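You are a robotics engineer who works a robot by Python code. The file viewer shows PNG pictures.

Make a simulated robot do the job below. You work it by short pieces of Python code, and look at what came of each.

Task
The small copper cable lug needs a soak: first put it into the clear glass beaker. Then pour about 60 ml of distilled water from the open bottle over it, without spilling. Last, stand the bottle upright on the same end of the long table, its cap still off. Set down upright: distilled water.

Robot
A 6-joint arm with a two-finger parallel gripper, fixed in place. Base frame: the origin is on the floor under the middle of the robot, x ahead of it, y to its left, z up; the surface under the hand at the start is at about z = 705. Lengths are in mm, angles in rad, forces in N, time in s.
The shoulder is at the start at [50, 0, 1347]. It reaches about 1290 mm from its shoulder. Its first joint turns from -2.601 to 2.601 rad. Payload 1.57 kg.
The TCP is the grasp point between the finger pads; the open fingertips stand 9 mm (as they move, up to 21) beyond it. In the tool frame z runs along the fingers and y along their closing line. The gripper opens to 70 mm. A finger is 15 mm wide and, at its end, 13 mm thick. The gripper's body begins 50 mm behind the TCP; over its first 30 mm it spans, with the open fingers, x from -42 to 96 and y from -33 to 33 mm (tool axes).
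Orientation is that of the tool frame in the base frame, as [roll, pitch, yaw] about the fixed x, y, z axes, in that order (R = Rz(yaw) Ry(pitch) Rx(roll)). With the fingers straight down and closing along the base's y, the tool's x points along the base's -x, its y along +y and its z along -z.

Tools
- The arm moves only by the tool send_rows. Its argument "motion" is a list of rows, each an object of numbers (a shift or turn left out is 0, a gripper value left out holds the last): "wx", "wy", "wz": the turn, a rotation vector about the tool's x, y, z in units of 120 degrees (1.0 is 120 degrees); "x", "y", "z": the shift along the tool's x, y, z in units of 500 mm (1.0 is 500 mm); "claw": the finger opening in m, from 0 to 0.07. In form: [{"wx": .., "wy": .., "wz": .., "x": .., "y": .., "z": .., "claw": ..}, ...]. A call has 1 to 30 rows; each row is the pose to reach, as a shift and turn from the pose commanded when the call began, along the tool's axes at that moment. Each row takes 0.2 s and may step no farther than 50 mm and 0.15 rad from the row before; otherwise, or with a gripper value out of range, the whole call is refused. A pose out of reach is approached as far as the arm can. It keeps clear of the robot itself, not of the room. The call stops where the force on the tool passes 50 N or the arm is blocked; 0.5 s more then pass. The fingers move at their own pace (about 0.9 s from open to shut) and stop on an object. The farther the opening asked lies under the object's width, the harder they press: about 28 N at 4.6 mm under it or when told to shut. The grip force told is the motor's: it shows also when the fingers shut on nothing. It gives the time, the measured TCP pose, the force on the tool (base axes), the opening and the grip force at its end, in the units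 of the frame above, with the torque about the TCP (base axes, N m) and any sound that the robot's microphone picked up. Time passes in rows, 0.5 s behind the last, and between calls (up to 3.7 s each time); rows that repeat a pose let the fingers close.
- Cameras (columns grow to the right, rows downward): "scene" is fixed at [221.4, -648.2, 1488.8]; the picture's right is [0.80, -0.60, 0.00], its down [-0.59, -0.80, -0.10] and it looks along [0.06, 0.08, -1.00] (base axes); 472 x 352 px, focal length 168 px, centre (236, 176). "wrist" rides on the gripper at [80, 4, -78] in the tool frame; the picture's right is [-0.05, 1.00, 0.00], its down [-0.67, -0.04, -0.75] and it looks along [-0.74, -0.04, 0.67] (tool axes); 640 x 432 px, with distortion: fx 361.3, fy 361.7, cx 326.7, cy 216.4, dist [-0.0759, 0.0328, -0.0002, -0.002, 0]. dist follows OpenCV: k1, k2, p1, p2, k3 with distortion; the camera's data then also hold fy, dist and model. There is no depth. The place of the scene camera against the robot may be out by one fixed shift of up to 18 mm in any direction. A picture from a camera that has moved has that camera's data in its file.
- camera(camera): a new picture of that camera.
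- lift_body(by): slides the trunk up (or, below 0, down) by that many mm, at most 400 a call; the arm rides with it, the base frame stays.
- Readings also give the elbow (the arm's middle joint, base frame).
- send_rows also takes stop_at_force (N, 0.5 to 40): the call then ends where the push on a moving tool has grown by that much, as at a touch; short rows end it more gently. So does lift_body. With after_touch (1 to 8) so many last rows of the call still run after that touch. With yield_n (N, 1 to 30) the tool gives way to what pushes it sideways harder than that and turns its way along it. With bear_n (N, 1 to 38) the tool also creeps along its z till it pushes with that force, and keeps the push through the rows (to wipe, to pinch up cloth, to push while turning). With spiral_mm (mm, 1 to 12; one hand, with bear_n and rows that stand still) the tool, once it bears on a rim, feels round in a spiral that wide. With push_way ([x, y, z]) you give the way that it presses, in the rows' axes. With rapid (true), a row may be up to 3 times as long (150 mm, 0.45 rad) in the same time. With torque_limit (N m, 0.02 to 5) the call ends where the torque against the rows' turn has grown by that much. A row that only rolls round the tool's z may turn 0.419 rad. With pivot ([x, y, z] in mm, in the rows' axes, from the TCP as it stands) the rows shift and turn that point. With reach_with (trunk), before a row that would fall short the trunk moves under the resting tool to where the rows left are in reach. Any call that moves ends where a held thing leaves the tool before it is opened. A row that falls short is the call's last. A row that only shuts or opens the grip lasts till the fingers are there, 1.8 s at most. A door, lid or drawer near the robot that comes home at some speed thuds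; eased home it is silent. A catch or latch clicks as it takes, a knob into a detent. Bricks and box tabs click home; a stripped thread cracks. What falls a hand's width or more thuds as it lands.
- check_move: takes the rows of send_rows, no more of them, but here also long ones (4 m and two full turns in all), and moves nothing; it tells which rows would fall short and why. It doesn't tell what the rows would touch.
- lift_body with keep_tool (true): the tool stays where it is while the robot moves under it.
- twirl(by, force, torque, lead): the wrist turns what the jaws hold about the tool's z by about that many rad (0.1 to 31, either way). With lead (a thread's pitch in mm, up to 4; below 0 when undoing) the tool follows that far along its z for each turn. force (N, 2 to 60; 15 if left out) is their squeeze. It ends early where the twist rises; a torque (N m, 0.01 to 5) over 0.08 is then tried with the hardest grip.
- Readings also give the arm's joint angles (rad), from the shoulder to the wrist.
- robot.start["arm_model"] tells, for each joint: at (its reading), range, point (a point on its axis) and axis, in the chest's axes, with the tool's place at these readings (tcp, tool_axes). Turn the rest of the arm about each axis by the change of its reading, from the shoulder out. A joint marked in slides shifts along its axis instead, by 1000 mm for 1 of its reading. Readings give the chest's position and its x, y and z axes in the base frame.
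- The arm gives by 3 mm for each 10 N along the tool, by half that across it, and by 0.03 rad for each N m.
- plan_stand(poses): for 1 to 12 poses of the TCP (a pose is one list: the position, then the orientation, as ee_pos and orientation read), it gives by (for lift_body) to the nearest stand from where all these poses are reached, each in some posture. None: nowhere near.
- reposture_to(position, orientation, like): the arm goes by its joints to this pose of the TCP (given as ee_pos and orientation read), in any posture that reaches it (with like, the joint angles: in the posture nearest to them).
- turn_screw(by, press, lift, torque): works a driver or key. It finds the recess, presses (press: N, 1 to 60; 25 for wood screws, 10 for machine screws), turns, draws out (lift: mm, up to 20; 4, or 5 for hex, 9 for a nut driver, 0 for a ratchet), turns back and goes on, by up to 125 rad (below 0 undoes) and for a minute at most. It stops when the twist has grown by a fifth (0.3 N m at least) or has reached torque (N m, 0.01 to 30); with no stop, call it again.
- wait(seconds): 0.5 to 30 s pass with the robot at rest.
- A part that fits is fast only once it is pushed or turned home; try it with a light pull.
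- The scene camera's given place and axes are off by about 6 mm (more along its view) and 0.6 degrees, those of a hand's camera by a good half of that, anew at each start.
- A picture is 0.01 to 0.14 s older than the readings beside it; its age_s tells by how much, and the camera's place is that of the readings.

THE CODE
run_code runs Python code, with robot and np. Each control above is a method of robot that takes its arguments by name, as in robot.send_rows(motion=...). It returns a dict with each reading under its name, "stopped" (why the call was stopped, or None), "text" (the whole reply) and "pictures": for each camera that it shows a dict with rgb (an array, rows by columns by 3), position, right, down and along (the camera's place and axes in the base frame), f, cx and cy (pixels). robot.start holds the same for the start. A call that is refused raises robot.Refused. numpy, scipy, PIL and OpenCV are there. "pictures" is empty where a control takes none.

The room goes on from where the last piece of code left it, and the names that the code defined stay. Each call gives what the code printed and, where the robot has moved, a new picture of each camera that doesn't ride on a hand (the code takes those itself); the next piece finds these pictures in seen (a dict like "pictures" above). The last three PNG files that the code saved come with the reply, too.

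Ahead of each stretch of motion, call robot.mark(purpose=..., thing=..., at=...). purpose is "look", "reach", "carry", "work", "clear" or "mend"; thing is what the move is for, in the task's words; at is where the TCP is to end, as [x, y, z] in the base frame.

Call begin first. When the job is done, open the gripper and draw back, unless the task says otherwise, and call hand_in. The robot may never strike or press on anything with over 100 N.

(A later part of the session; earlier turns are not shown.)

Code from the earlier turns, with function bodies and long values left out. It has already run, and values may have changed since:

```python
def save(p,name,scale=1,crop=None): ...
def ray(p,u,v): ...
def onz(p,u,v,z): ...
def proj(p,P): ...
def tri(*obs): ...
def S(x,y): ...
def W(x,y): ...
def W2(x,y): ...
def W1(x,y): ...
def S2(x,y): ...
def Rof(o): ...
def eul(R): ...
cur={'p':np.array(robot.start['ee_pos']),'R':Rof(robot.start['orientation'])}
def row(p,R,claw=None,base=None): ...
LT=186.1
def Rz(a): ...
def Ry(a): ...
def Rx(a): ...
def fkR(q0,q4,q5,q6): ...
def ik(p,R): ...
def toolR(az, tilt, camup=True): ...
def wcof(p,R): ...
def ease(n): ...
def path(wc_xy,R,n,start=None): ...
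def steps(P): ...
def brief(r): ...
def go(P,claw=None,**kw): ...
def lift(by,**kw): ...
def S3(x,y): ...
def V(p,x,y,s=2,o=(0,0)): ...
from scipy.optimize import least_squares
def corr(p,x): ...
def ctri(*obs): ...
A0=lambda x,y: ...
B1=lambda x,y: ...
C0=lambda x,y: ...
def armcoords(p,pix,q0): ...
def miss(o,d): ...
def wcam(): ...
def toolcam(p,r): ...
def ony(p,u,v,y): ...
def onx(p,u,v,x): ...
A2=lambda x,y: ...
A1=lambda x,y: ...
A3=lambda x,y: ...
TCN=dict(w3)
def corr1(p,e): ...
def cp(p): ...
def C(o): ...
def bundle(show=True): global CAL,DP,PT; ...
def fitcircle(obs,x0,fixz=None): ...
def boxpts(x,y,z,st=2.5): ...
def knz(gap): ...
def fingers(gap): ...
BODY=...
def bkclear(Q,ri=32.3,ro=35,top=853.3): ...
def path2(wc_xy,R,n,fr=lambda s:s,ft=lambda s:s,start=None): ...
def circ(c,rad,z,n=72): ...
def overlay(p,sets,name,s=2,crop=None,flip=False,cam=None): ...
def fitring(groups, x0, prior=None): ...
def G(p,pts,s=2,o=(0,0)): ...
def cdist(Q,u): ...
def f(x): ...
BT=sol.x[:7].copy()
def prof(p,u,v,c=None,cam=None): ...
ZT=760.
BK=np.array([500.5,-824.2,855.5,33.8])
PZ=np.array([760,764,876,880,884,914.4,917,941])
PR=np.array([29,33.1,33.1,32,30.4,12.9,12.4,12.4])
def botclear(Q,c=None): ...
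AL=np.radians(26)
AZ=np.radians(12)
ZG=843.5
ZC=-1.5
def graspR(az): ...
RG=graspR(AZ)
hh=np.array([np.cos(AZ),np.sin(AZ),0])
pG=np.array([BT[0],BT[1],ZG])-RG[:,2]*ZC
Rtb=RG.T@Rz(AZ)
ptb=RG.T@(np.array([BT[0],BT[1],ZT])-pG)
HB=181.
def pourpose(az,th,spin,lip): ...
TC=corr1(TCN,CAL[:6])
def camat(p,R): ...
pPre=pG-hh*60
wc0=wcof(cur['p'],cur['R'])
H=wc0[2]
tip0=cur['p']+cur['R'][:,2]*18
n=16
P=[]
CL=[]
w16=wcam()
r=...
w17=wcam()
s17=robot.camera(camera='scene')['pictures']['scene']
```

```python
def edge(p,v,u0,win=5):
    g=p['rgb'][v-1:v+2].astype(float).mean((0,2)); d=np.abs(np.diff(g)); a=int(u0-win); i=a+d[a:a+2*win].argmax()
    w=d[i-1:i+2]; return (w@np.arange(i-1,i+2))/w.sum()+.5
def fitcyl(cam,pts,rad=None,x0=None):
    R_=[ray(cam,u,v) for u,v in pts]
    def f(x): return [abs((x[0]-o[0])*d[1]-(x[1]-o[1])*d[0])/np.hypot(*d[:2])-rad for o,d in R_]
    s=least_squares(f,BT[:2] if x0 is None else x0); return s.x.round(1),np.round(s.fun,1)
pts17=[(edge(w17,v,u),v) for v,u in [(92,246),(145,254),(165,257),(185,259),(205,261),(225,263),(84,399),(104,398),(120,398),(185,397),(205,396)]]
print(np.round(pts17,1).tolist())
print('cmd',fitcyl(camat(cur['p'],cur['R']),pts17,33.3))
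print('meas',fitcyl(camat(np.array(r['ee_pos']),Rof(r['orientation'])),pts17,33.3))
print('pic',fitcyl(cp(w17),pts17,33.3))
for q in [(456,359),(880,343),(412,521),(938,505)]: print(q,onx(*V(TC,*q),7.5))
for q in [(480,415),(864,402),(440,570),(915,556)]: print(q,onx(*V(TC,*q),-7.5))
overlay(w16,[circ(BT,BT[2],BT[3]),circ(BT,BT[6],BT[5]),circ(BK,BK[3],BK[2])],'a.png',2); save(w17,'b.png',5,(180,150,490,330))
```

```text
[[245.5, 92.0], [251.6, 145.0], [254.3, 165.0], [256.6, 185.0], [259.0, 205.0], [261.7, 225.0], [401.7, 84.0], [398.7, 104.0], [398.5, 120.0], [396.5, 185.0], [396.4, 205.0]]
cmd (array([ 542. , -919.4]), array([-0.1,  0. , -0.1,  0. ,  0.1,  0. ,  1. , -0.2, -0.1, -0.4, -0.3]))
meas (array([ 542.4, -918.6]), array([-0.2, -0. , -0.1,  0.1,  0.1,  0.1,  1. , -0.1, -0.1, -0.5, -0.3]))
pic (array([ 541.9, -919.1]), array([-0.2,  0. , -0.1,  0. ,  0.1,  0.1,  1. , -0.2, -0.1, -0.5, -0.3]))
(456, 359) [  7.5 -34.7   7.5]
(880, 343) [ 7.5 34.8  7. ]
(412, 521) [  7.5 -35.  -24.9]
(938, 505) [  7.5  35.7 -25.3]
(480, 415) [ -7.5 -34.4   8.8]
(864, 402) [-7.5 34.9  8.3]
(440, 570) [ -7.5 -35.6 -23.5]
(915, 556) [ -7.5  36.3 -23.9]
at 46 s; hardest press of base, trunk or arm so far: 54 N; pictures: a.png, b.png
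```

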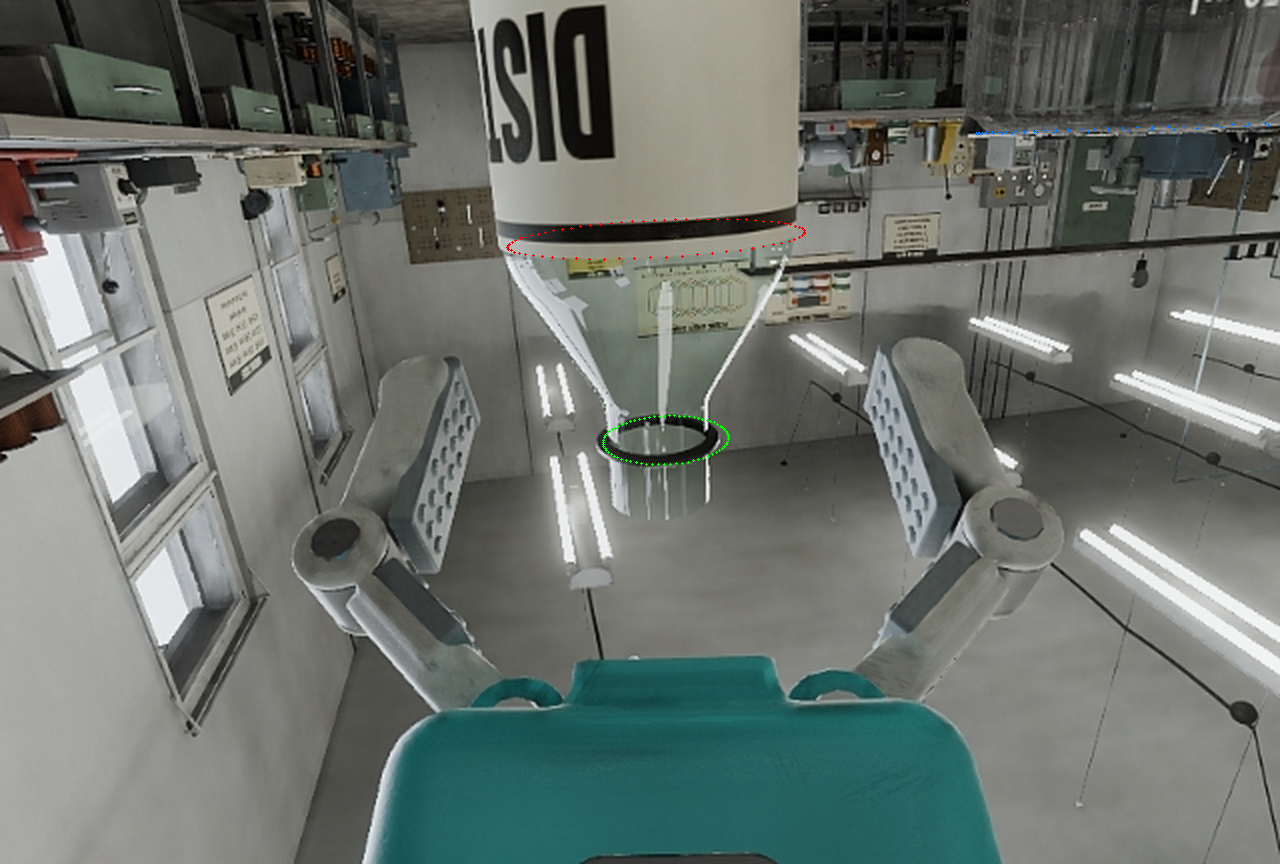

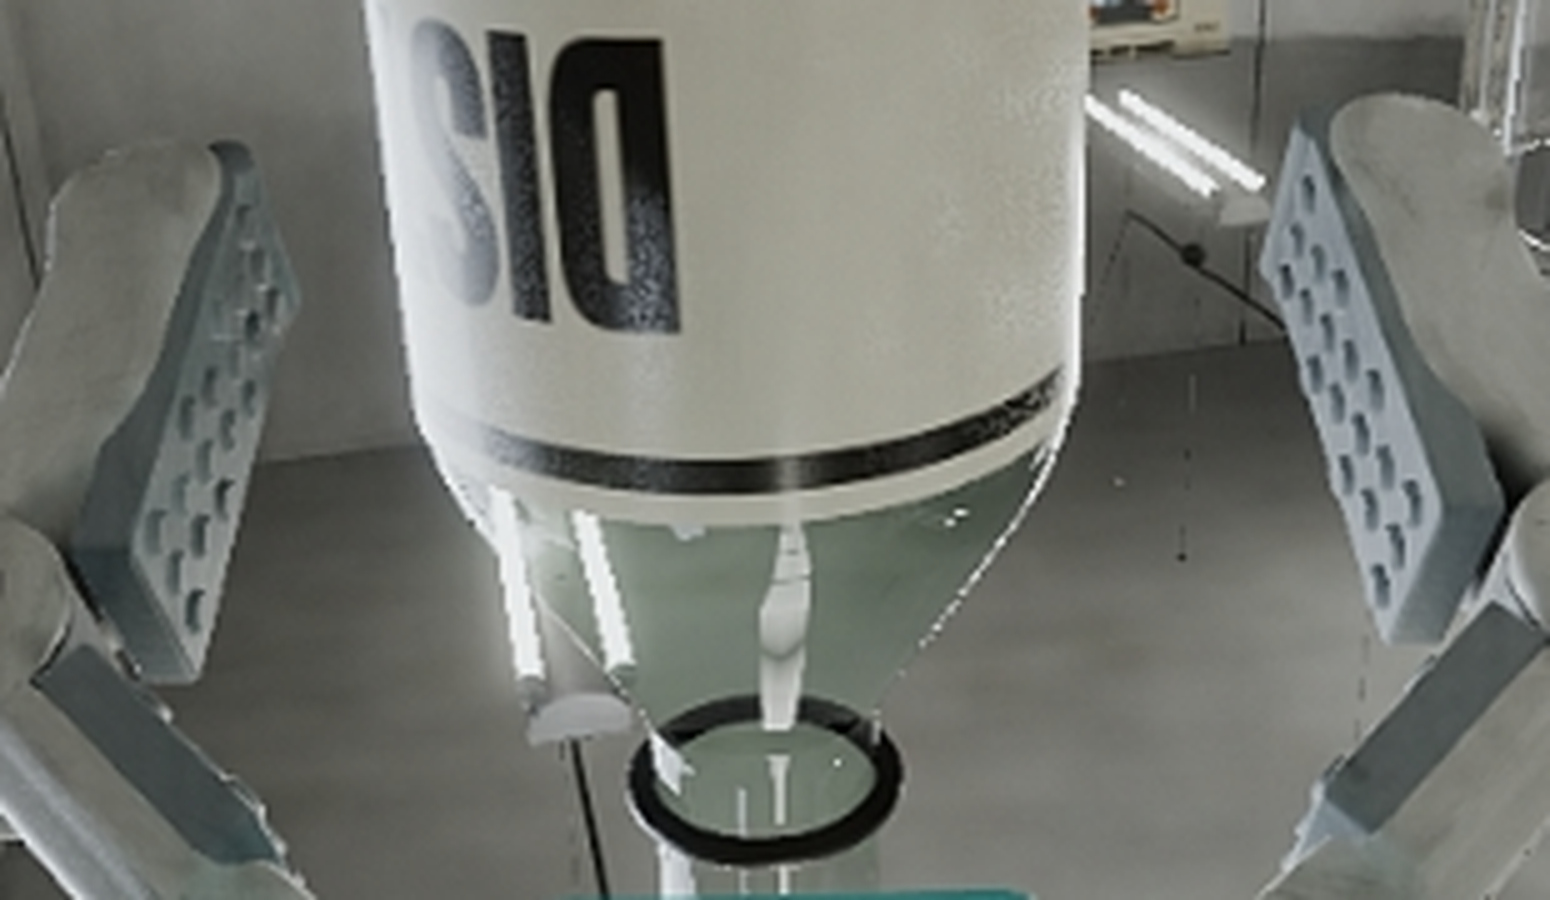

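```python
BT[:2]=[542.0,-919.0]
pG=np.array([BT[0],BT[1],ZG])-RG[:,2]*ZC
P=path(wcof(pG-hh*21,RG)[:2],RG,6)
r=go(P)
r18=r; w18=wcam(); cam=camat(cur['p'],cur['R'])
overlay(w18,[circ(BT,BT[2],z) for z in (BT[3],BT[4],ZG)],'a.png',2,cam=cam)
```

```text
{'stopped': None, 't': 47.3, 'ee_pos': [523.9, -922.9, 843.8], 'orientation': [3.137, 1.117, -2.936], 'wrist_force': [-0.1, 0.4, -0.5], 'moment': [0.01, 0.0, 0.0], 'finger_gap': 70.0, 'grip_force': 0.1, 'joint angles': [1.258, 0.0, 0.253, 0.274, 1.115, -1.478, -1.524], "joints allow a turn about the tool's z of": [4.538, -1.396], 'trunk travel left (down, up)': [-420.0, 550.0], 'chest position': [-1.2, -0.8, 925.0], 'hardest press of base, trunk or arm so far': '54 N', 'stops so far': 1}
cmd [ 522.8 -923.1  842.8] err [1.1 0.2 1. ] [-0.0011  0.      0.0017]
at 47 s; hardest press of base, trunk or arm so far: 54 N; pictures: scene, a.png
```

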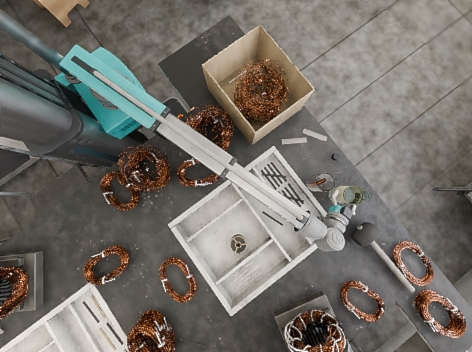

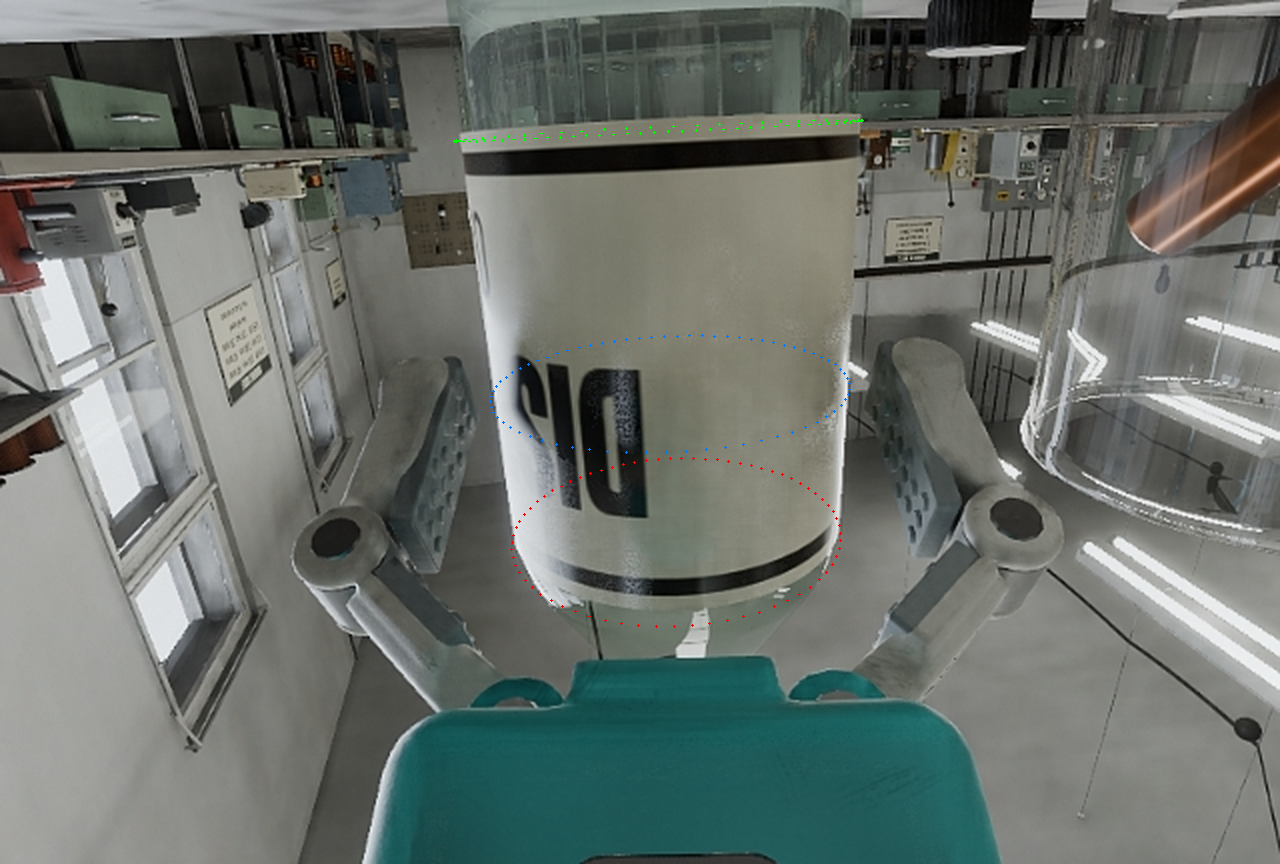

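```python
pts18=[(edge(w18,v,u,4),v) for v,u in [(92,233),(145,239),(170,243),(195,246),(220,249),(250,253),(84,428),(120,427),(165,424),(220,422),(245,420)]]
print(np.round(pts18,1).tolist())
for rad in (32,32.5,33.3):
    c,e=fitcyl(cam,pts18,rad); print(rad,c,e,(Rz(AZ).T@(np.r_[c,0]-cur['p']))[:2].round(1),'| w17',fitcyl(camat(pPre,RG),pts17,rad)[0],'| pic',fitcyl(cp(w17),pts17,rad)[0],fitcyl(cp(w18),pts18,rad)[0])
print(ctri(V(w16,607,5),V(w17,625,316)),ctri(V(w16,615,157),V(w17,632,433)))
print(ctri(V(w16,607,5),V(w18,639,369)),ctri(V(w16,615,157),V(w18,647,516)))
```

```text
[[232.6, 92.0], [239.3, 145.0], [242.9, 170.0], [246.2, 195.0], [249.7, 220.0], [253.7, 250.0], [431.6, 84.0], [426.8, 120.0], [424.8, 165.0], [421.7, 220.0], [420.6, 245.0]]
32 [ 538.7 -919.2] [-0.1  0.  -0.   0.   0.   0.1  0.8 -0.2 -0.2 -0.3 -0.1] [16.4  0.5] | w17 [ 535.6 -920.5] | pic [ 535.5 -920.2] [ 538.4 -918.8]
32.5 [ 540.6 -918.9] [-0.1  0.  -0.   0.   0.   0.1  0.8 -0.2 -0.2 -0.3 -0.1] [18.3  0.4] | w17 [ 538.  -920.1] | pic [ 537.9 -919.8] [ 540.3 -918.4]
33.3 [ 543.8 -918.2] [-0.1  0.  -0.   0.   0.   0.1  0.8 -0.2 -0.2 -0.3 -0.2] [21.6  0.4] | w17 [ 542.  -919.4] | pic [ 541.9 -919.1] [ 543.4 -917.8]
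(array([ 512. , -928.6,  832.8]), [1.1, 1.1]) (array([ 511.8, -928.9,  856.8]), [1.0, 1.0])
(array([ 515.6, -927.6,  832.2]), [0.5, 0.5]) (array([ 515.4, -927.9,  856.9]), [0.4, 0.4])
at 47 s; hardest press of base, trunk or arm so far: 54 N; pictures: none, as the robot has not moved
```

```python
tgt=cur['p']+Rz(AZ)@[21.8,0.3,0]
P=path(wcof(tgt,RG)[:2],RG,5)
r=go(P,stop_at_force=2.0)
w19=wcam(); overlay(w19,[],'a.png',2)
```

```text
{'stopped': None, 't': 48.8, 'ee_pos': [544.9, -919.1, 841.6], 'orientation': [3.137, 1.119, -2.936], 'wrist_force': [0.0, 0.4, 1.1], 'moment': [0.01, -0.01, 0.01], 'finger_gap': 70.0, 'grip_force': 0.0, 'joint angles': [1.237, 0.0, 0.255, 0.274, 1.115, -1.459, -1.513], "joints allow a turn about the tool's z of": [4.363, -1.396], 'trunk travel left (down, up)': [-420.0, 550.0], 'chest position': [-1.2, -0.7, 925.0], 'hardest press of base, trunk or arm so far': '54 N', 'stops so far': 1}
cmd [ 544.  -918.3  842.8] err [ 0.9 -0.8 -1.2] [-0.0011 -0.002   0.0017]
at 49 s; hardest press of base, trunk or arm so far: 54 N; pictures: scene, a.png
```

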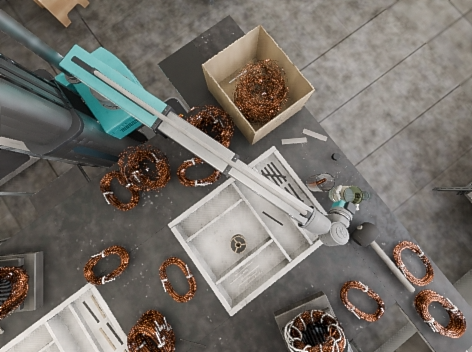

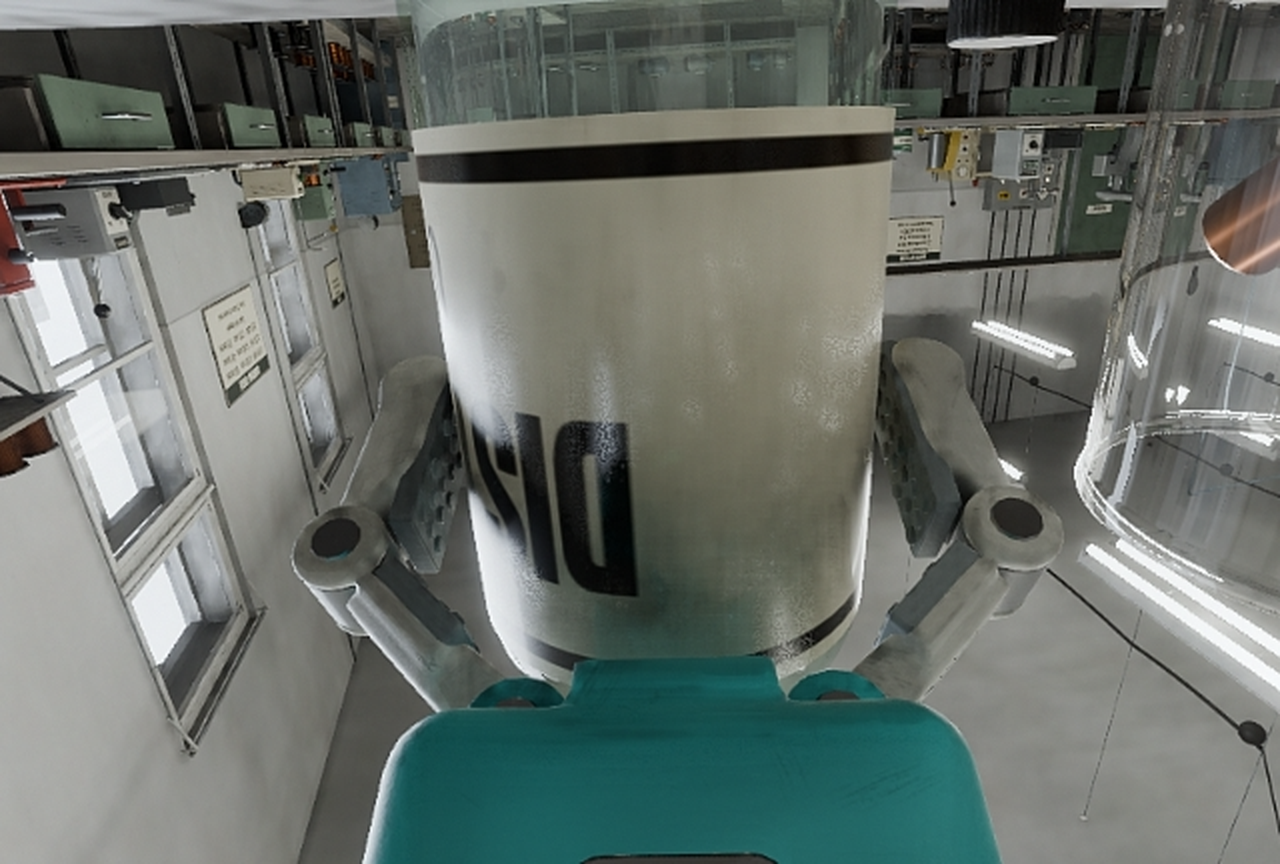

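```python
r=go([(cur['p'],cur['R'])],claw=55)
pGc=cur['p'].copy()
w20=wcam(); cam=camat(cur['p'],cur['R'])
seed=[(92,209),(145,218),(160,221),(290,241),(105,444),(120,443),(150,441),(290,431)]
for w in (w19,w20):
    pts=[(edge(w,v,u,5),v) for v,u in seed]; print(np.round(pts,1).tolist())
    for rad in (32.5,33,33.5):
        c,e=fitcyl(cam,pts,rad); print(rad,c,e,(Rz(AZ).T@(np.r_[c,0]-cur['p']))[:2].round(1))
overlay(w20,[],'a.png',2)
```

```text
{'stopped': None, 't': 49.5, 'ee_pos': [544.8, -919.5, 841.5], 'orientation': [3.133, 1.117, -2.939], 'wrist_force': [0.0, -1.8, 1.9], 'mean force': [-0.1, -0.7, 0.46], 'moment': [0.0, 0.0, -0.01], 'finger_gap': 65.6, 'grip_force': 27.8, 'joint angles': [1.237, 0.0, 0.255, 0.274, 1.115, -1.459, -1.513], "joints allow a turn about the tool's z of": [4.363, -1.396], 'trunk travel left (down, up)': [-420.0, 550.0], 'chest position': [-1.2, -0.8, 925.1], 'hardest press of base, trunk or arm so far': '54 N', 'stops so far': 1}
cmd [ 544.  -918.3  842.8] err [ 0.8 -1.2 -1.3] [-0.0024 -0.      0.003 ]
[[208.9, 92.0], [217.1, 145.0], [219.3, 160.0], [240.5, 290.0], [444.6, 105.0], [443.5, 120.0], [441.4, 150.0], [430.4, 290.0]]
32.5 [ 542.2 -919. ] [-0.  -0.  -0.   0.1  0.1  0.1  0.  -0.2] [-2.  -0.3]
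33 [ 543.8 -918.7] [-0.  -0.  -0.   0.1  0.1  0.1  0.  -0.2] [-0.3 -0.4]
33.5 [ 545.5 -918.4] [-0.  -0.  -0.   0.1  0.1  0.1  0.  -0.3] [ 1.4 -0.4]
[[211.5, 92.0], [219.2, 145.0], [221.6, 160.0], [243.0, 290.0], [445.7, 105.0], [444.6, 120.0], [443.3, 150.0], [432.6, 290.0]]
32.5 [ 542.4 -918.4] [-0.1  0.1  0.  -0.  -0.  -0.1  0.1  0. ] [-1.6  0.2]
33 [ 544. -918.] [-0.1  0.1  0.  -0.  -0.  -0.1  0.1  0. ] [0.  0.3]
33.5 [ 545.7 -917.7] [-0.1  0.1  0.  -0.  -0.  -0.1  0.1  0. ] [1.7 0.2]
at 50 s; hardest press of base, trunk or arm so far: 54 N; pictures: scene, a.png
```

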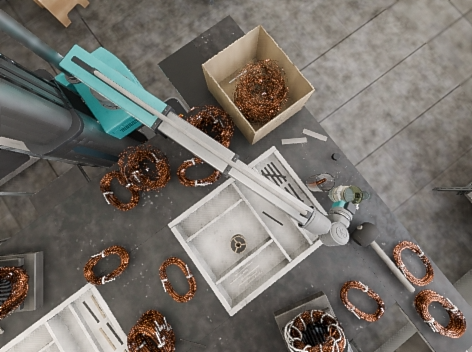

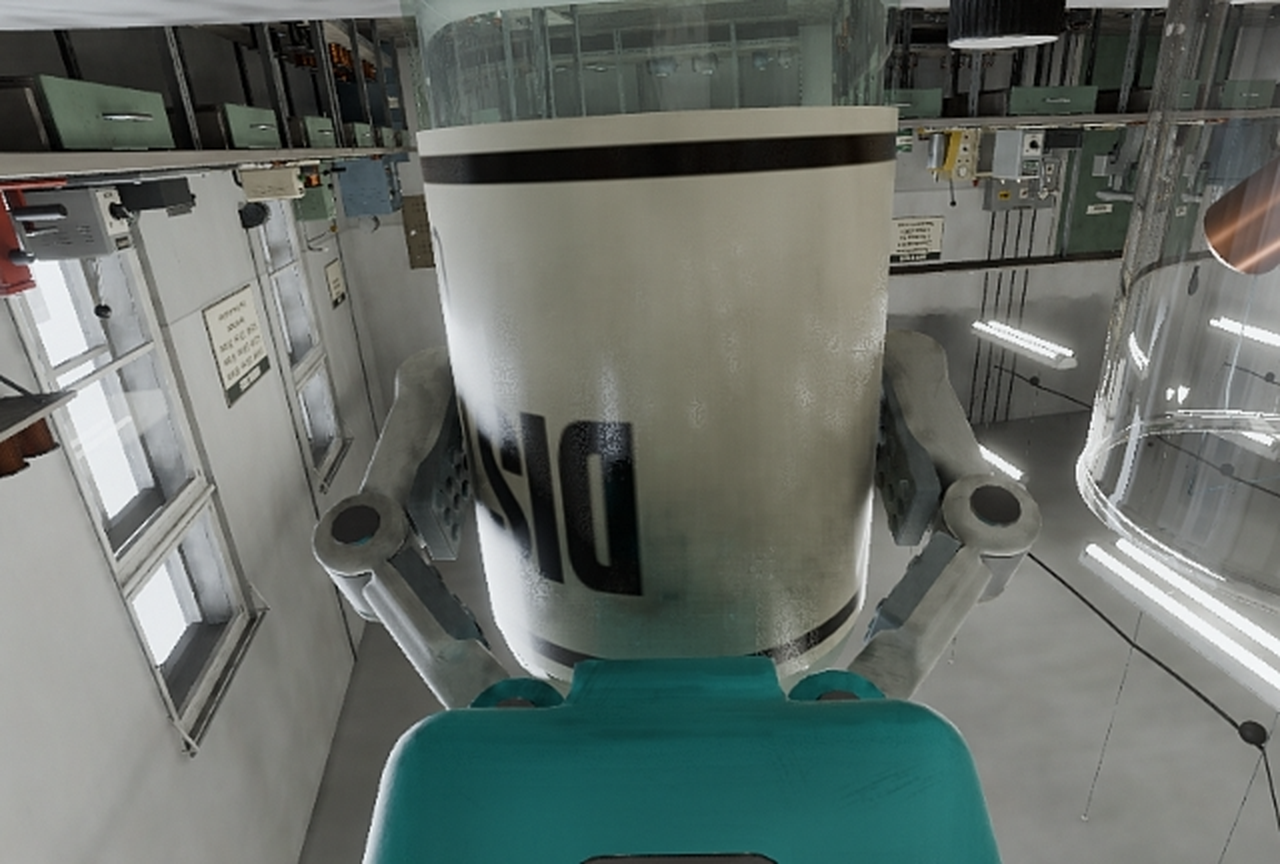

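```python
BT[:2]=[544.0,-918.0]
Rtb=RG.T@Rz(AZ); ptb=RG.T@(np.array([BT[0],BT[1],ZT])-pGc)
print('hammer',ctri(W(270,412),S(945,870)),[onz(*C(S(*q)),800).round(0) for q in [(855,870),(900,805),(960,787),(1035,860)]])
print('mouth',[prof(*V(w16,*q),cam=cp(w16)) for q in [(612,503),(711,498)]], [prof(*V(w16,*q),cam=cp(w16)) for q in [(597,443),(722,437)]])
print('rim',fitring([G(w17,[(960,385),(975,365),(1050,350),(1150,355),(1250,378),(985,420),(1060,443),(1160,452),(1250,447)]),G(w18,[(1021,432),(1040,398),(1120,380),(1050,480),(1130,518),(1230,542)])],BK)[0])
# volume model
zz=np.arange(4.25,181,.5); ri=np.interp(zz,PZ-ZT,PR)-2.0
def vol(th,head=0):
    d=np.clip((10.4-((181-zz)*np.cos(th)+head)/np.sin(th))/ri,-1,1)
    return (ri**2*(np.arccos(d)-d*np.sqrt(1-d*d))).sum()*.5/1000
print([(t,round(vol(np.radians(t)))) for t in (75,80,82,83,84,85,86,87,88,89,90,91,92)])
BOT=np.array([[np.interp(z,PZ-ZT,PR)*np.cos(a),np.interp(z,PZ-ZT,PR)*np.sin(a),z] for z in np.r_[0,np.arange(4,182,3)] for a in np.linspace(0,6.28,36)])
H0=wcof(cur['p'],cur['R'])[2]; DH=17; H=H0+DH
AZP=np.radians(-15); tdir=np.array([-np.sin(AZP),np.cos(AZP),0]); LIP=np.array([BK[0],BK[1]-1,0])-tdir*13
SP=np.radians(18.5)
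sm=lambda x:(lambda y:y*y*(3-2*y))(np.clip(x,0,1))
def rawpose(th):
    az=AZ+(AZP-AZ)*sm(th/80); sp=SP*sm((th-10)/72)
    p,R,ob,Rb_=pourpose(az,np.radians(th),sp,LIP); dz=np.array([0,0,H-wcof(p,R)[2]])
    return p+dz,R,ob+dz,Rb_,LIP+dz
def pp(th):
    p,R,ob,Rb_,lip=rawpose(th); s=sm(th/66)
    d=(pGc-p)*(1-s); d[2]=0
    return p+d,R,ob+d,Rb_,lip+d
for th in (0,5,10,20,30,40,50,60,70,80,85,90,94):
    p,R,ob,Rb_,lip=pp(th); Q=np.concatenate([BOT@Rb_.T+ob,np.concatenate([fingers(65.6),BODY])@R.T+p]); k=ik(p,R)
    print(th,p.round(0),'lip',lip.round(0),'zmin',Q[:,2].min().round(0),'ymin',Q[:,1].min().round(0),'bk',round(bkclear(Q-[BK[0],BK[1],0],31,35,857),1),k['q0'],k['q4'],k['q5'],k['q6'])
```

```text
hammer (array([  524.3, -1102.4,   784.9]), [0.3, 0.3]) [array([  477., -1062.,   800.]), array([  521., -1050.,   800.]), array([  555., -1063.,   800.]), array([  562., -1119.,   800.])]
mouth [(12.1, 941.7), (13.7, 941.7)] [(14.6, 924.5), (16.8, 924.5)]
rim [ 522.7 -804.2  865.6   40.1]
[(75, 336), (80, 272), (82, 241), (83, 225), (84, 209), (85, 193), (86, 176), (87, 160), (88, 144), (89, 129), (90, 113), (91, 98), (92, 84)]
0 [ 544. -918.  860.] lip [ 542. -907.  958.] zmin 777.0 ymin -972.0 bk 18.3 1.238 1.114 -1.46 -1.516
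5 [ 543. -917.  860.] lip [ 539. -898.  957.] zmin 775.0 ymin -970.0 bk 16.0 1.237 1.113 -1.416 -1.592
10 [ 541. -915.  861.] lip [ 536. -887.  956.] zmin 774.0 ymin -967.0 bk 12.7 1.237 1.114 -1.364 -1.664
20 [ 535. -910.  864.] lip [ 529. -866.  952.] zmin 776.0 ymin -968.0 bk 5.6 1.237 1.117 -1.256 -1.806
30 [ 525. -909.  866.] lip [ 522. -850.  945.] zmin 779.0 ymin -977.0 bk 1.3 1.239 1.109 -1.152 -1.949
40 [ 512. -912.  866.] lip [ 514. -841.  934.] zmin 784.0 ymin -988.0 bk 6.5 1.243 1.085 -1.053 -2.088
50 [ 496. -919.  865.] lip [ 505. -838.  919.] zmin 789.0 ymin -1001.0 bk 13.5 1.248 1.043 -0.954 -2.216
60 [ 482. -927.  865.] lip [ 499. -838.  904.] zmin 796.0 ymin -1012.0 bk 16.7 1.25 0.991 -0.853 -2.334
70 [ 474. -931.  867.] lip [ 497. -838.  890.] zmin 809.0 ymin -1018.0 bk 16.9 1.244 0.945 -0.748 -2.45
80 [ 472. -933.  875.] lip [ 497. -838.  881.] zmin 828.0 ymin -1021.0 bk 16.6 1.236 0.943 -0.652 -2.597
85 [ 472. -933.  881.] lip [ 497. -838.  879.] zmin 834.0 ymin -1021.0 bk 17.5 1.233 0.971 -0.608 -2.693
90 [ 472. -933.  888.] lip [ 497. -838.  877.] zmin 841.0 ymin -1020.0 bk 18.5 1.229 1.009 -0.565 -2.799
94 [ 472. -932.  894.] lip [ 497. -838.  876.] zmin 847.0 ymin -1019.0 bk 18.8 1.226 1.047 -0.533 -2.89
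at 50 s; hardest press of base, trunk or arm so far: 54 N; pictures: none, as the robot has not moved
```

```python
def pp(th):
    p,R,ob,Rb_,lip=rawpose(th); s=sm(th/66)
    d=(pGc-p)*(1-s); d[2]=0; d=d+np.array([2,-15,0])*np.sin(np.pi*np.clip(th/60,0,1))**2
    return p+d,R,ob+d,Rb_,lip+d
ths=78*(1-np.cos(np.pi*np.arange(1,29)/28))/2
cl=[]
for th in ths:
    p,R,ob,Rb_,lip=pp(th); Q=np.concatenate([BOT@Rb_.T+ob,np.concatenate([fingers(65.6),BODY])@R.T+p]); cl.append(bkclear(Q-[BK[0],BK[1],0],31,35,857))
print(np.round(cl))
assert min(cl)>12
robot.mark(purpose='carry',thing='bottle of distilled water',at=pp(78)[0].tolist())
r=lift(DH)
w21=wcam(); pts=[(edge(w21,v,u+2,5),v) for v,u in seed]; print(np.round(pts,1).tolist())
dif=np.abs(w21['rgb'][55:100,230:430].astype(float)-w20['rgb'][55:100,230:430]).mean(); print(dif)
im=np.concatenate([w['rgb'][:360,140:540] for w in (w20,w21)],1); save({'rgb':im},'a.png',2)
```

```text
[18. 18. 18. 17. 17. 17. 16. 16. 16. 16. 15. 15. 16. 17. 19. 18. 16. 16.
 17. 17. 17. 17. 17. 17. 17. 17. 17. 17.]
{'stopped': None, 't': 50.5, 'ee_pos': [544.1, -919.1, 860.2], 'orientation': [3.133, 1.115, -2.939], 'wrist_force': [-0.2, -0.5, -2.9], 'moment': [0.0, 0.03, -0.01], 'finger_gap': 65.6, 'grip_force': 27.7, 'joint angles': [1.237, 0.0, 0.255, 0.274, 1.115, -1.459, -1.513], 'trunk travel left (down, up)': [-437.0, 533.0], 'chest position': [0.4, -0.2, 940.7], 'hardest press of base, trunk or arm so far': '54 N', 'stops so far': 1}
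cmd [ 544.  -918.3  859.8] err [ 0.1 -0.8  0.4]
[[211.5, 92.0], [219.2, 145.0], [221.7, 160.0], [243.0, 290.0], [445.7, 105.0], [448.8, 120.0], [443.5, 150.0], [432.7, 290.0]]
14.889888888888889
at 50 s; hardest press of base, trunk or arm so far: 54 N; pictures: scene, a.png
```

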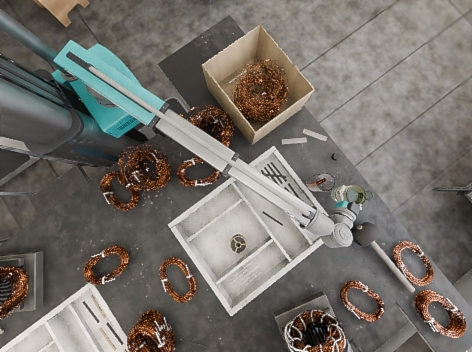

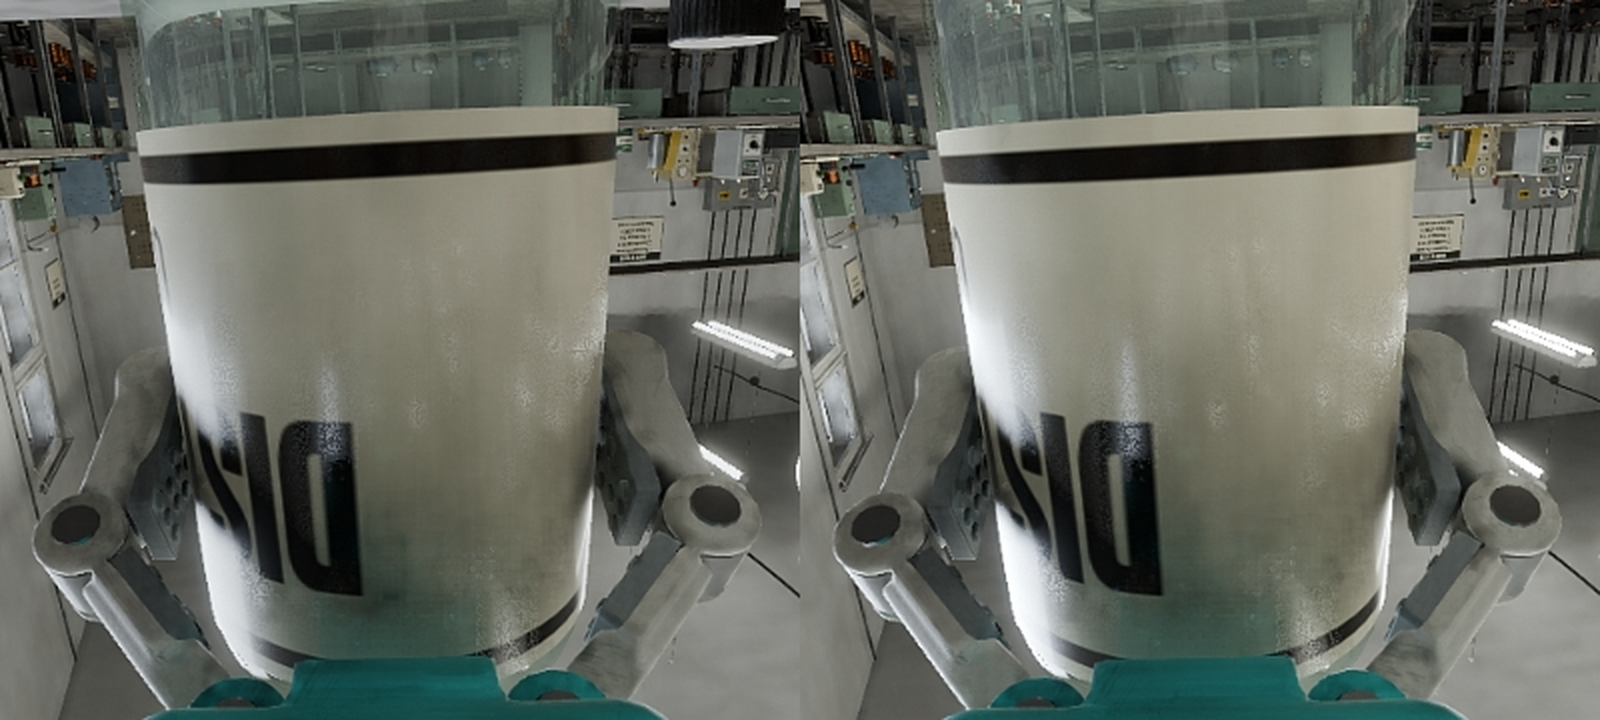

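```python
P=[pp(t)[:2] for t in ths]; print(steps(P))
ck=robot.check_move(motion=[row(p,R) for p,R in P+[pp(86)[:2],pp(93)[:2]]])['text']; print(ck)
assert ck.startswith('every')
robot.mark(purpose='work',thing='pour distilled water into the beaker',at=pp(88)[0].tolist())
r=go(P)
rw=robot.wait(seconds=4); brief(rw); r22=rw
w22=wcam()
p,R,ob,Rb_,lip=pp(78)
overlay(w22,[circ(BK,BK[3],BK[2]),circ(BK,33,760),np.array([[lip[0],lip[1],z] for z in range(760,880,3)])],'a.png',2)
s22=robot.camera(camera='scene')['pictures']['scene']; overlay(s22,[circ(BK,BK[3],BK[2]),circ([0,0],12.4,181)@Rb_.T+ob,circ([0,0],15.8,164.6)@Rb_.T+ob],'b.png',12,(275,150,365,235))
```

```text
(np.float64(7.365616712208172), 0.08031012968233597)
every row is in reach
{'stopped': None, 't': 56.6, 'ee_pos': [471.9, -933.3, 873.0], 'orientation': [-1.955, 0.052, -2.263], 'wrist_force': [0.1, -0.1, -4.4], 'moment': [0.08, 0.0, -0.01], 'finger_gap': 65.6, 'grip_force': 28.0, 'joint angles': [1.236, 0.0, 0.187, 0.206, 0.927, -0.672, -2.552], "joints allow a turn about the tool's z of": [5.585, -0.349], 'trunk travel left (down, up)': [-437.0, 533.0], 'chest position': [-0.4, -1.1, 942.5], 'hardest press of base, trunk or arm so far': '54 N', 'stops so far': 1}
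cmd [ 471.8 -932.8  873. ] err [ 0.1 -0.5  0. ] [-0.0071  0.0014  0.0005]
{'stopped': None, 't': 60.8, 'ee_pos': [472.1, -933.6, 873.1], 'orientation': [-1.955, 0.052, -2.263], 'wrist_force': [0.1, 0.7, -4.1], 'mean force': [-0.12, -0.06, -4.09], 'moment': [0.06, -0.03, -0.01], 'finger_gap': 65.6, 'grip_force': 28.2, 'joint angles': [1.236, 0.0, 0.187, 0.208, 0.927, -0.672, -2.552], 'trunk travel left (down, up)': [-437.0, 533.0], 'chest position': [-0.4, -1.0, 942.5], 'hardest press of base, trunk or arm so far': '54 N', 'stops so far': 1}
at 61 s; hardest press of base, trunk or arm so far: 54 N; pictures: scene, a.png, b.png
```

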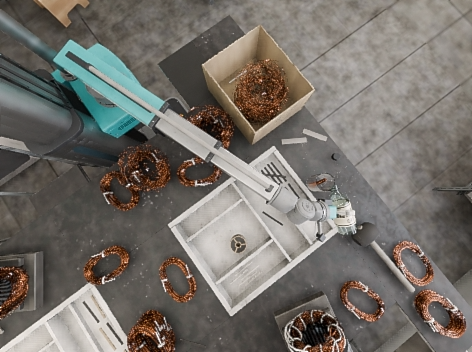

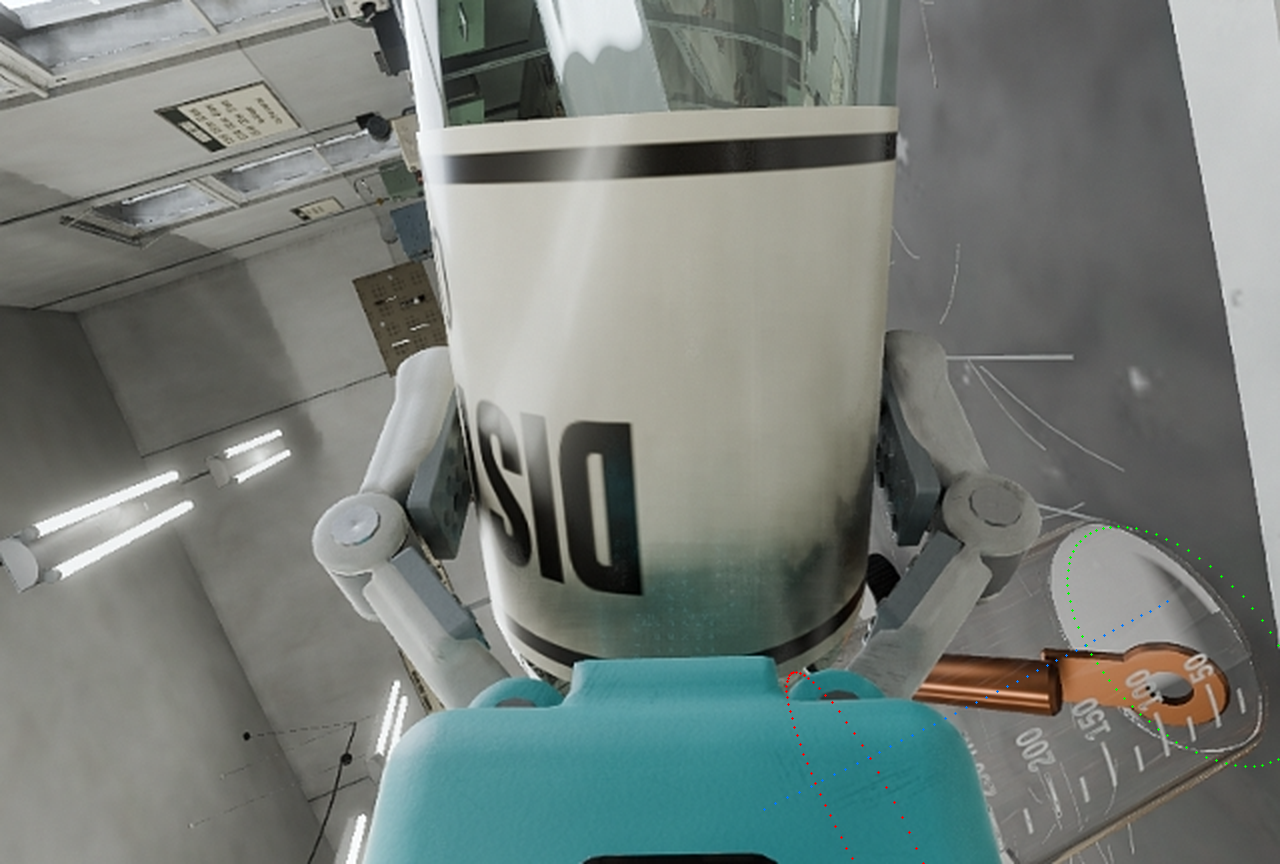

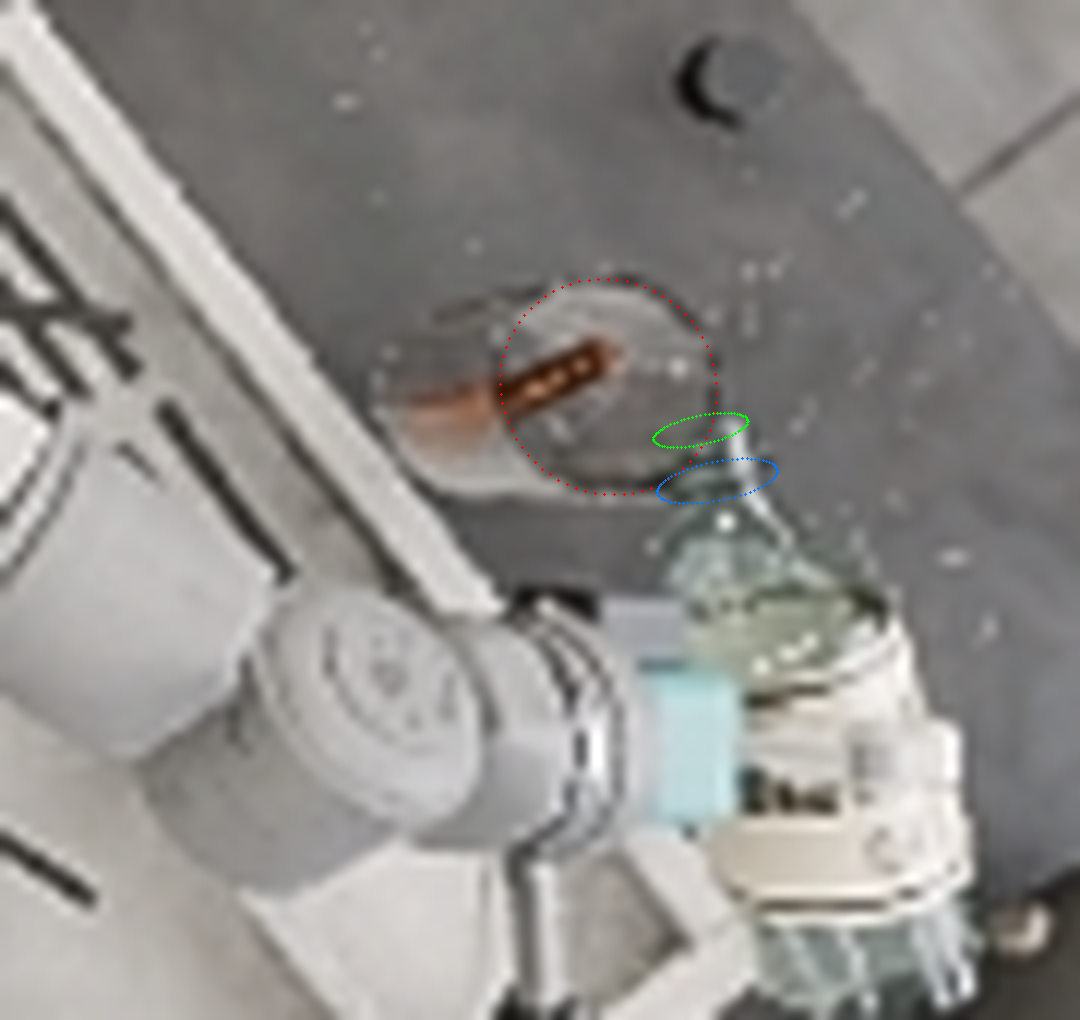

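```python
def botpose(r):
    R=Rof(r['orientation']); return np.array(r['ee_pos'])+R@ptb,R@Rtb
def botvol(r,pts,rin=31.):
    ob,Rb_=botpose(r); up=Rb_.T@[0,0,1]; th=np.arccos(up[2]); out=[]
    for u,v in pts:
        o,d=ray(TC,u,v); o=Rtb.T@(o-ptb); d=Rtb.T@d
        a=d[:2]@d[:2];b=o[:2]@d[:2];c=o[:2]@o[:2]-rin**2; X=o+d*(-b-np.sqrt(b*b-a*c))/a
        head=X@up-(181*np.cos(th)-10.4*np.sin(th)); out.append((round(head,1),round(vol(th,head))))
    return round(np.degrees(th),2),out
print(botvol(r22,[V(w22,*q)[1:] for q in [(638,2),(667,110)]]))
cam=camat(np.array(r22['ee_pos']),Rof(r22['orientation']))
pts=[V(w22,*q)[1:] for q in [(1090,864),(1160,817),(1230,769),(1030,548),(1070,526)]]
print(fitcyl(cam,pts,33.3,BK[:2]))
ib=[V(w22,*q) for q in [(1052,580),(1065,540),(1095,527),(1150,545),(1220,612),(1258,690),(1245,742),(1205,751),(1150,728),(1070,640)]]
for z in (761,763,765,768): print(z,fitcircle(ib,[500,-824,z,32],z))
ob,Rb_=botpose(r22); print(ob+Rb_@[0,0,181])
save(w22,'a.png',6,(450,245,640,432))
```

```text
(np.float64(77.83), [(np.float64(-11.7), 209), (np.float64(-11.8), 208)])
(array([ 498.8, -829. ]), array([ 0.9,  0.1, -1. , -0.3,  0.3]))
761 (array([ 507.3, -823.4,  760.4,   31.7]), array([-0.2,  0. ,  0.5,  0.1, -0.7,  0. ,  0.3,  0.3, -0.1, -0.2]))
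763 (array([ 505.2, -825.3,  761.8,   31.3]), array([-0.2,  0. ,  0.5,  0.1, -0.7,  0. ,  0.3,  0.2, -0.1, -0.2]))
765 (array([ 503. , -827.2,  763.8,   30.8]), array([-0.2,  0. ,  0.5,  0.1, -0.7,  0. ,  0.3,  0.2, -0.1, -0.2]))
768 (array([ 499.8, -830. ,  768. ,   30.1]), array([-0.2,  0. ,  0.5,  0.1, -0.7,  0. ,  0.3,  0.2, -0.1, -0.2]))
[ 497.03257968 -840.8887469   893.54419308]
at 61 s; hardest press of base, trunk or arm so far: 54 N; pictures: a.png
```

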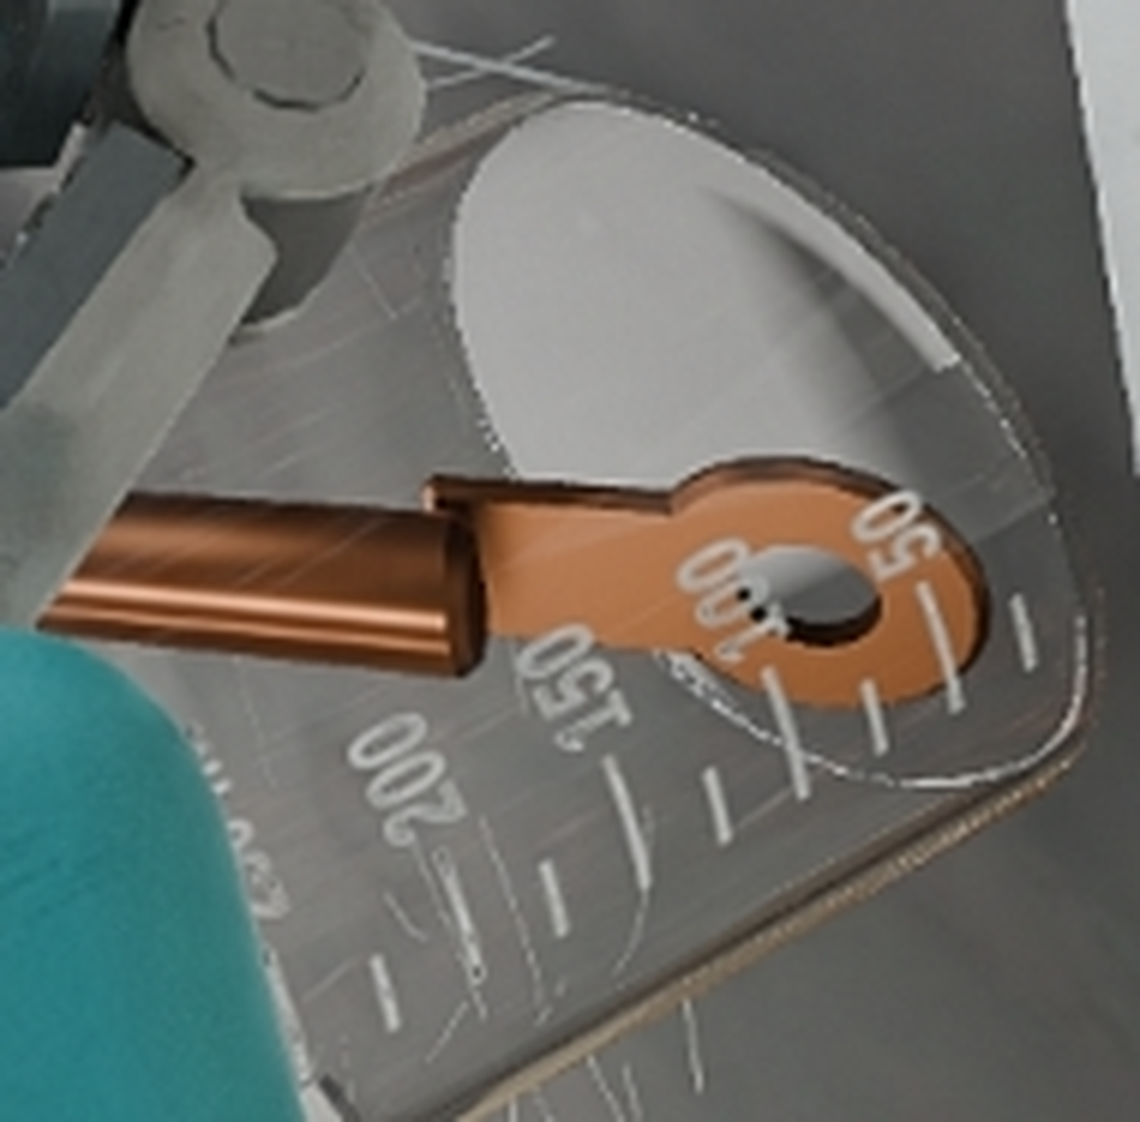

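```python
def tilt(a,b,n,hold=0,mode='out'):
    t=np.arange(1,n+1)/n; s={'out':1-(1-t)**2,'io':(1-np.cos(np.pi*t))/2,'lin':t}[mode]
    return go([pp(a+(b-a)*x)[:2] for x in s]+[pp(b)[:2]]*hold)
r=tilt(78,87,13,mode='io'); r23=r
w23=wcam()
rw=robot.wait(seconds=2); brief(rw); r24=rw
w24=wcam()
save(w24,'a.png',2)
im=np.concatenate([w['rgb'][245:432,450:640] for w in (w23,w24)],1); save({'rgb':im},'b.png',4.2)
im=np.concatenate([w['rgb'][0:65,200:460] for w in (w22,w23,w24)],0); save({'rgb':im},'c.png',5)
print(botvol(r24,[]))
```

```text
{'stopped': None, 't': 63.8, 'ee_pos': [471.4, -933.3, 884.4], 'orientation': [-1.881, -0.09, -2.265], 'wrist_force': [0.0, 0.6, -4.4], 'moment': [0.07, 0.03, -0.04], 'finger_gap': 65.6, 'grip_force': 27.7, 'joint angles': [1.23, 0.0, 0.183, 0.202, 0.993, -0.588, -2.738], "joints allow a turn about the tool's z of": [5.76, -0.175], 'trunk travel left (down, up)': [-437.0, 533.0], 'chest position': [-0.1, 0.2, 940.5], 'hardest press of base, trunk or arm so far': '54 N', 'stops so far': 1}
cmd [ 471.7 -933.   884.2] err [-0.3 -0.3  0.2] [0.0038 0.001  0.0024]
{'stopped': None, 't': 66.4, 'ee_pos': [471.6, -933.3, 884.3], 'orientation': [-1.882, -0.09, -2.264], 'wrist_force': [1.1, 0.6, -3.6], 'mean force': [0.01, 0.08, -3.79], 'moment': [0.1, 0.03, 0.01], 'finger_gap': 65.6, 'grip_force': 27.7, 'joint angles': [1.23, 0.0, 0.183, 0.202, 0.991, -0.588, -2.738], 'trunk travel left (down, up)': [-437.0, 533.0], 'chest position': [0.0, 0.2, 940.5], 'hardest press of base, trunk or arm so far': '54 N', 'stops so far': 1}
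(np.float64(86.97), [])
at 67 s; hardest press of base, trunk or arm so far: 54 N; pictures: scene, a.png, b.png, c.png
```

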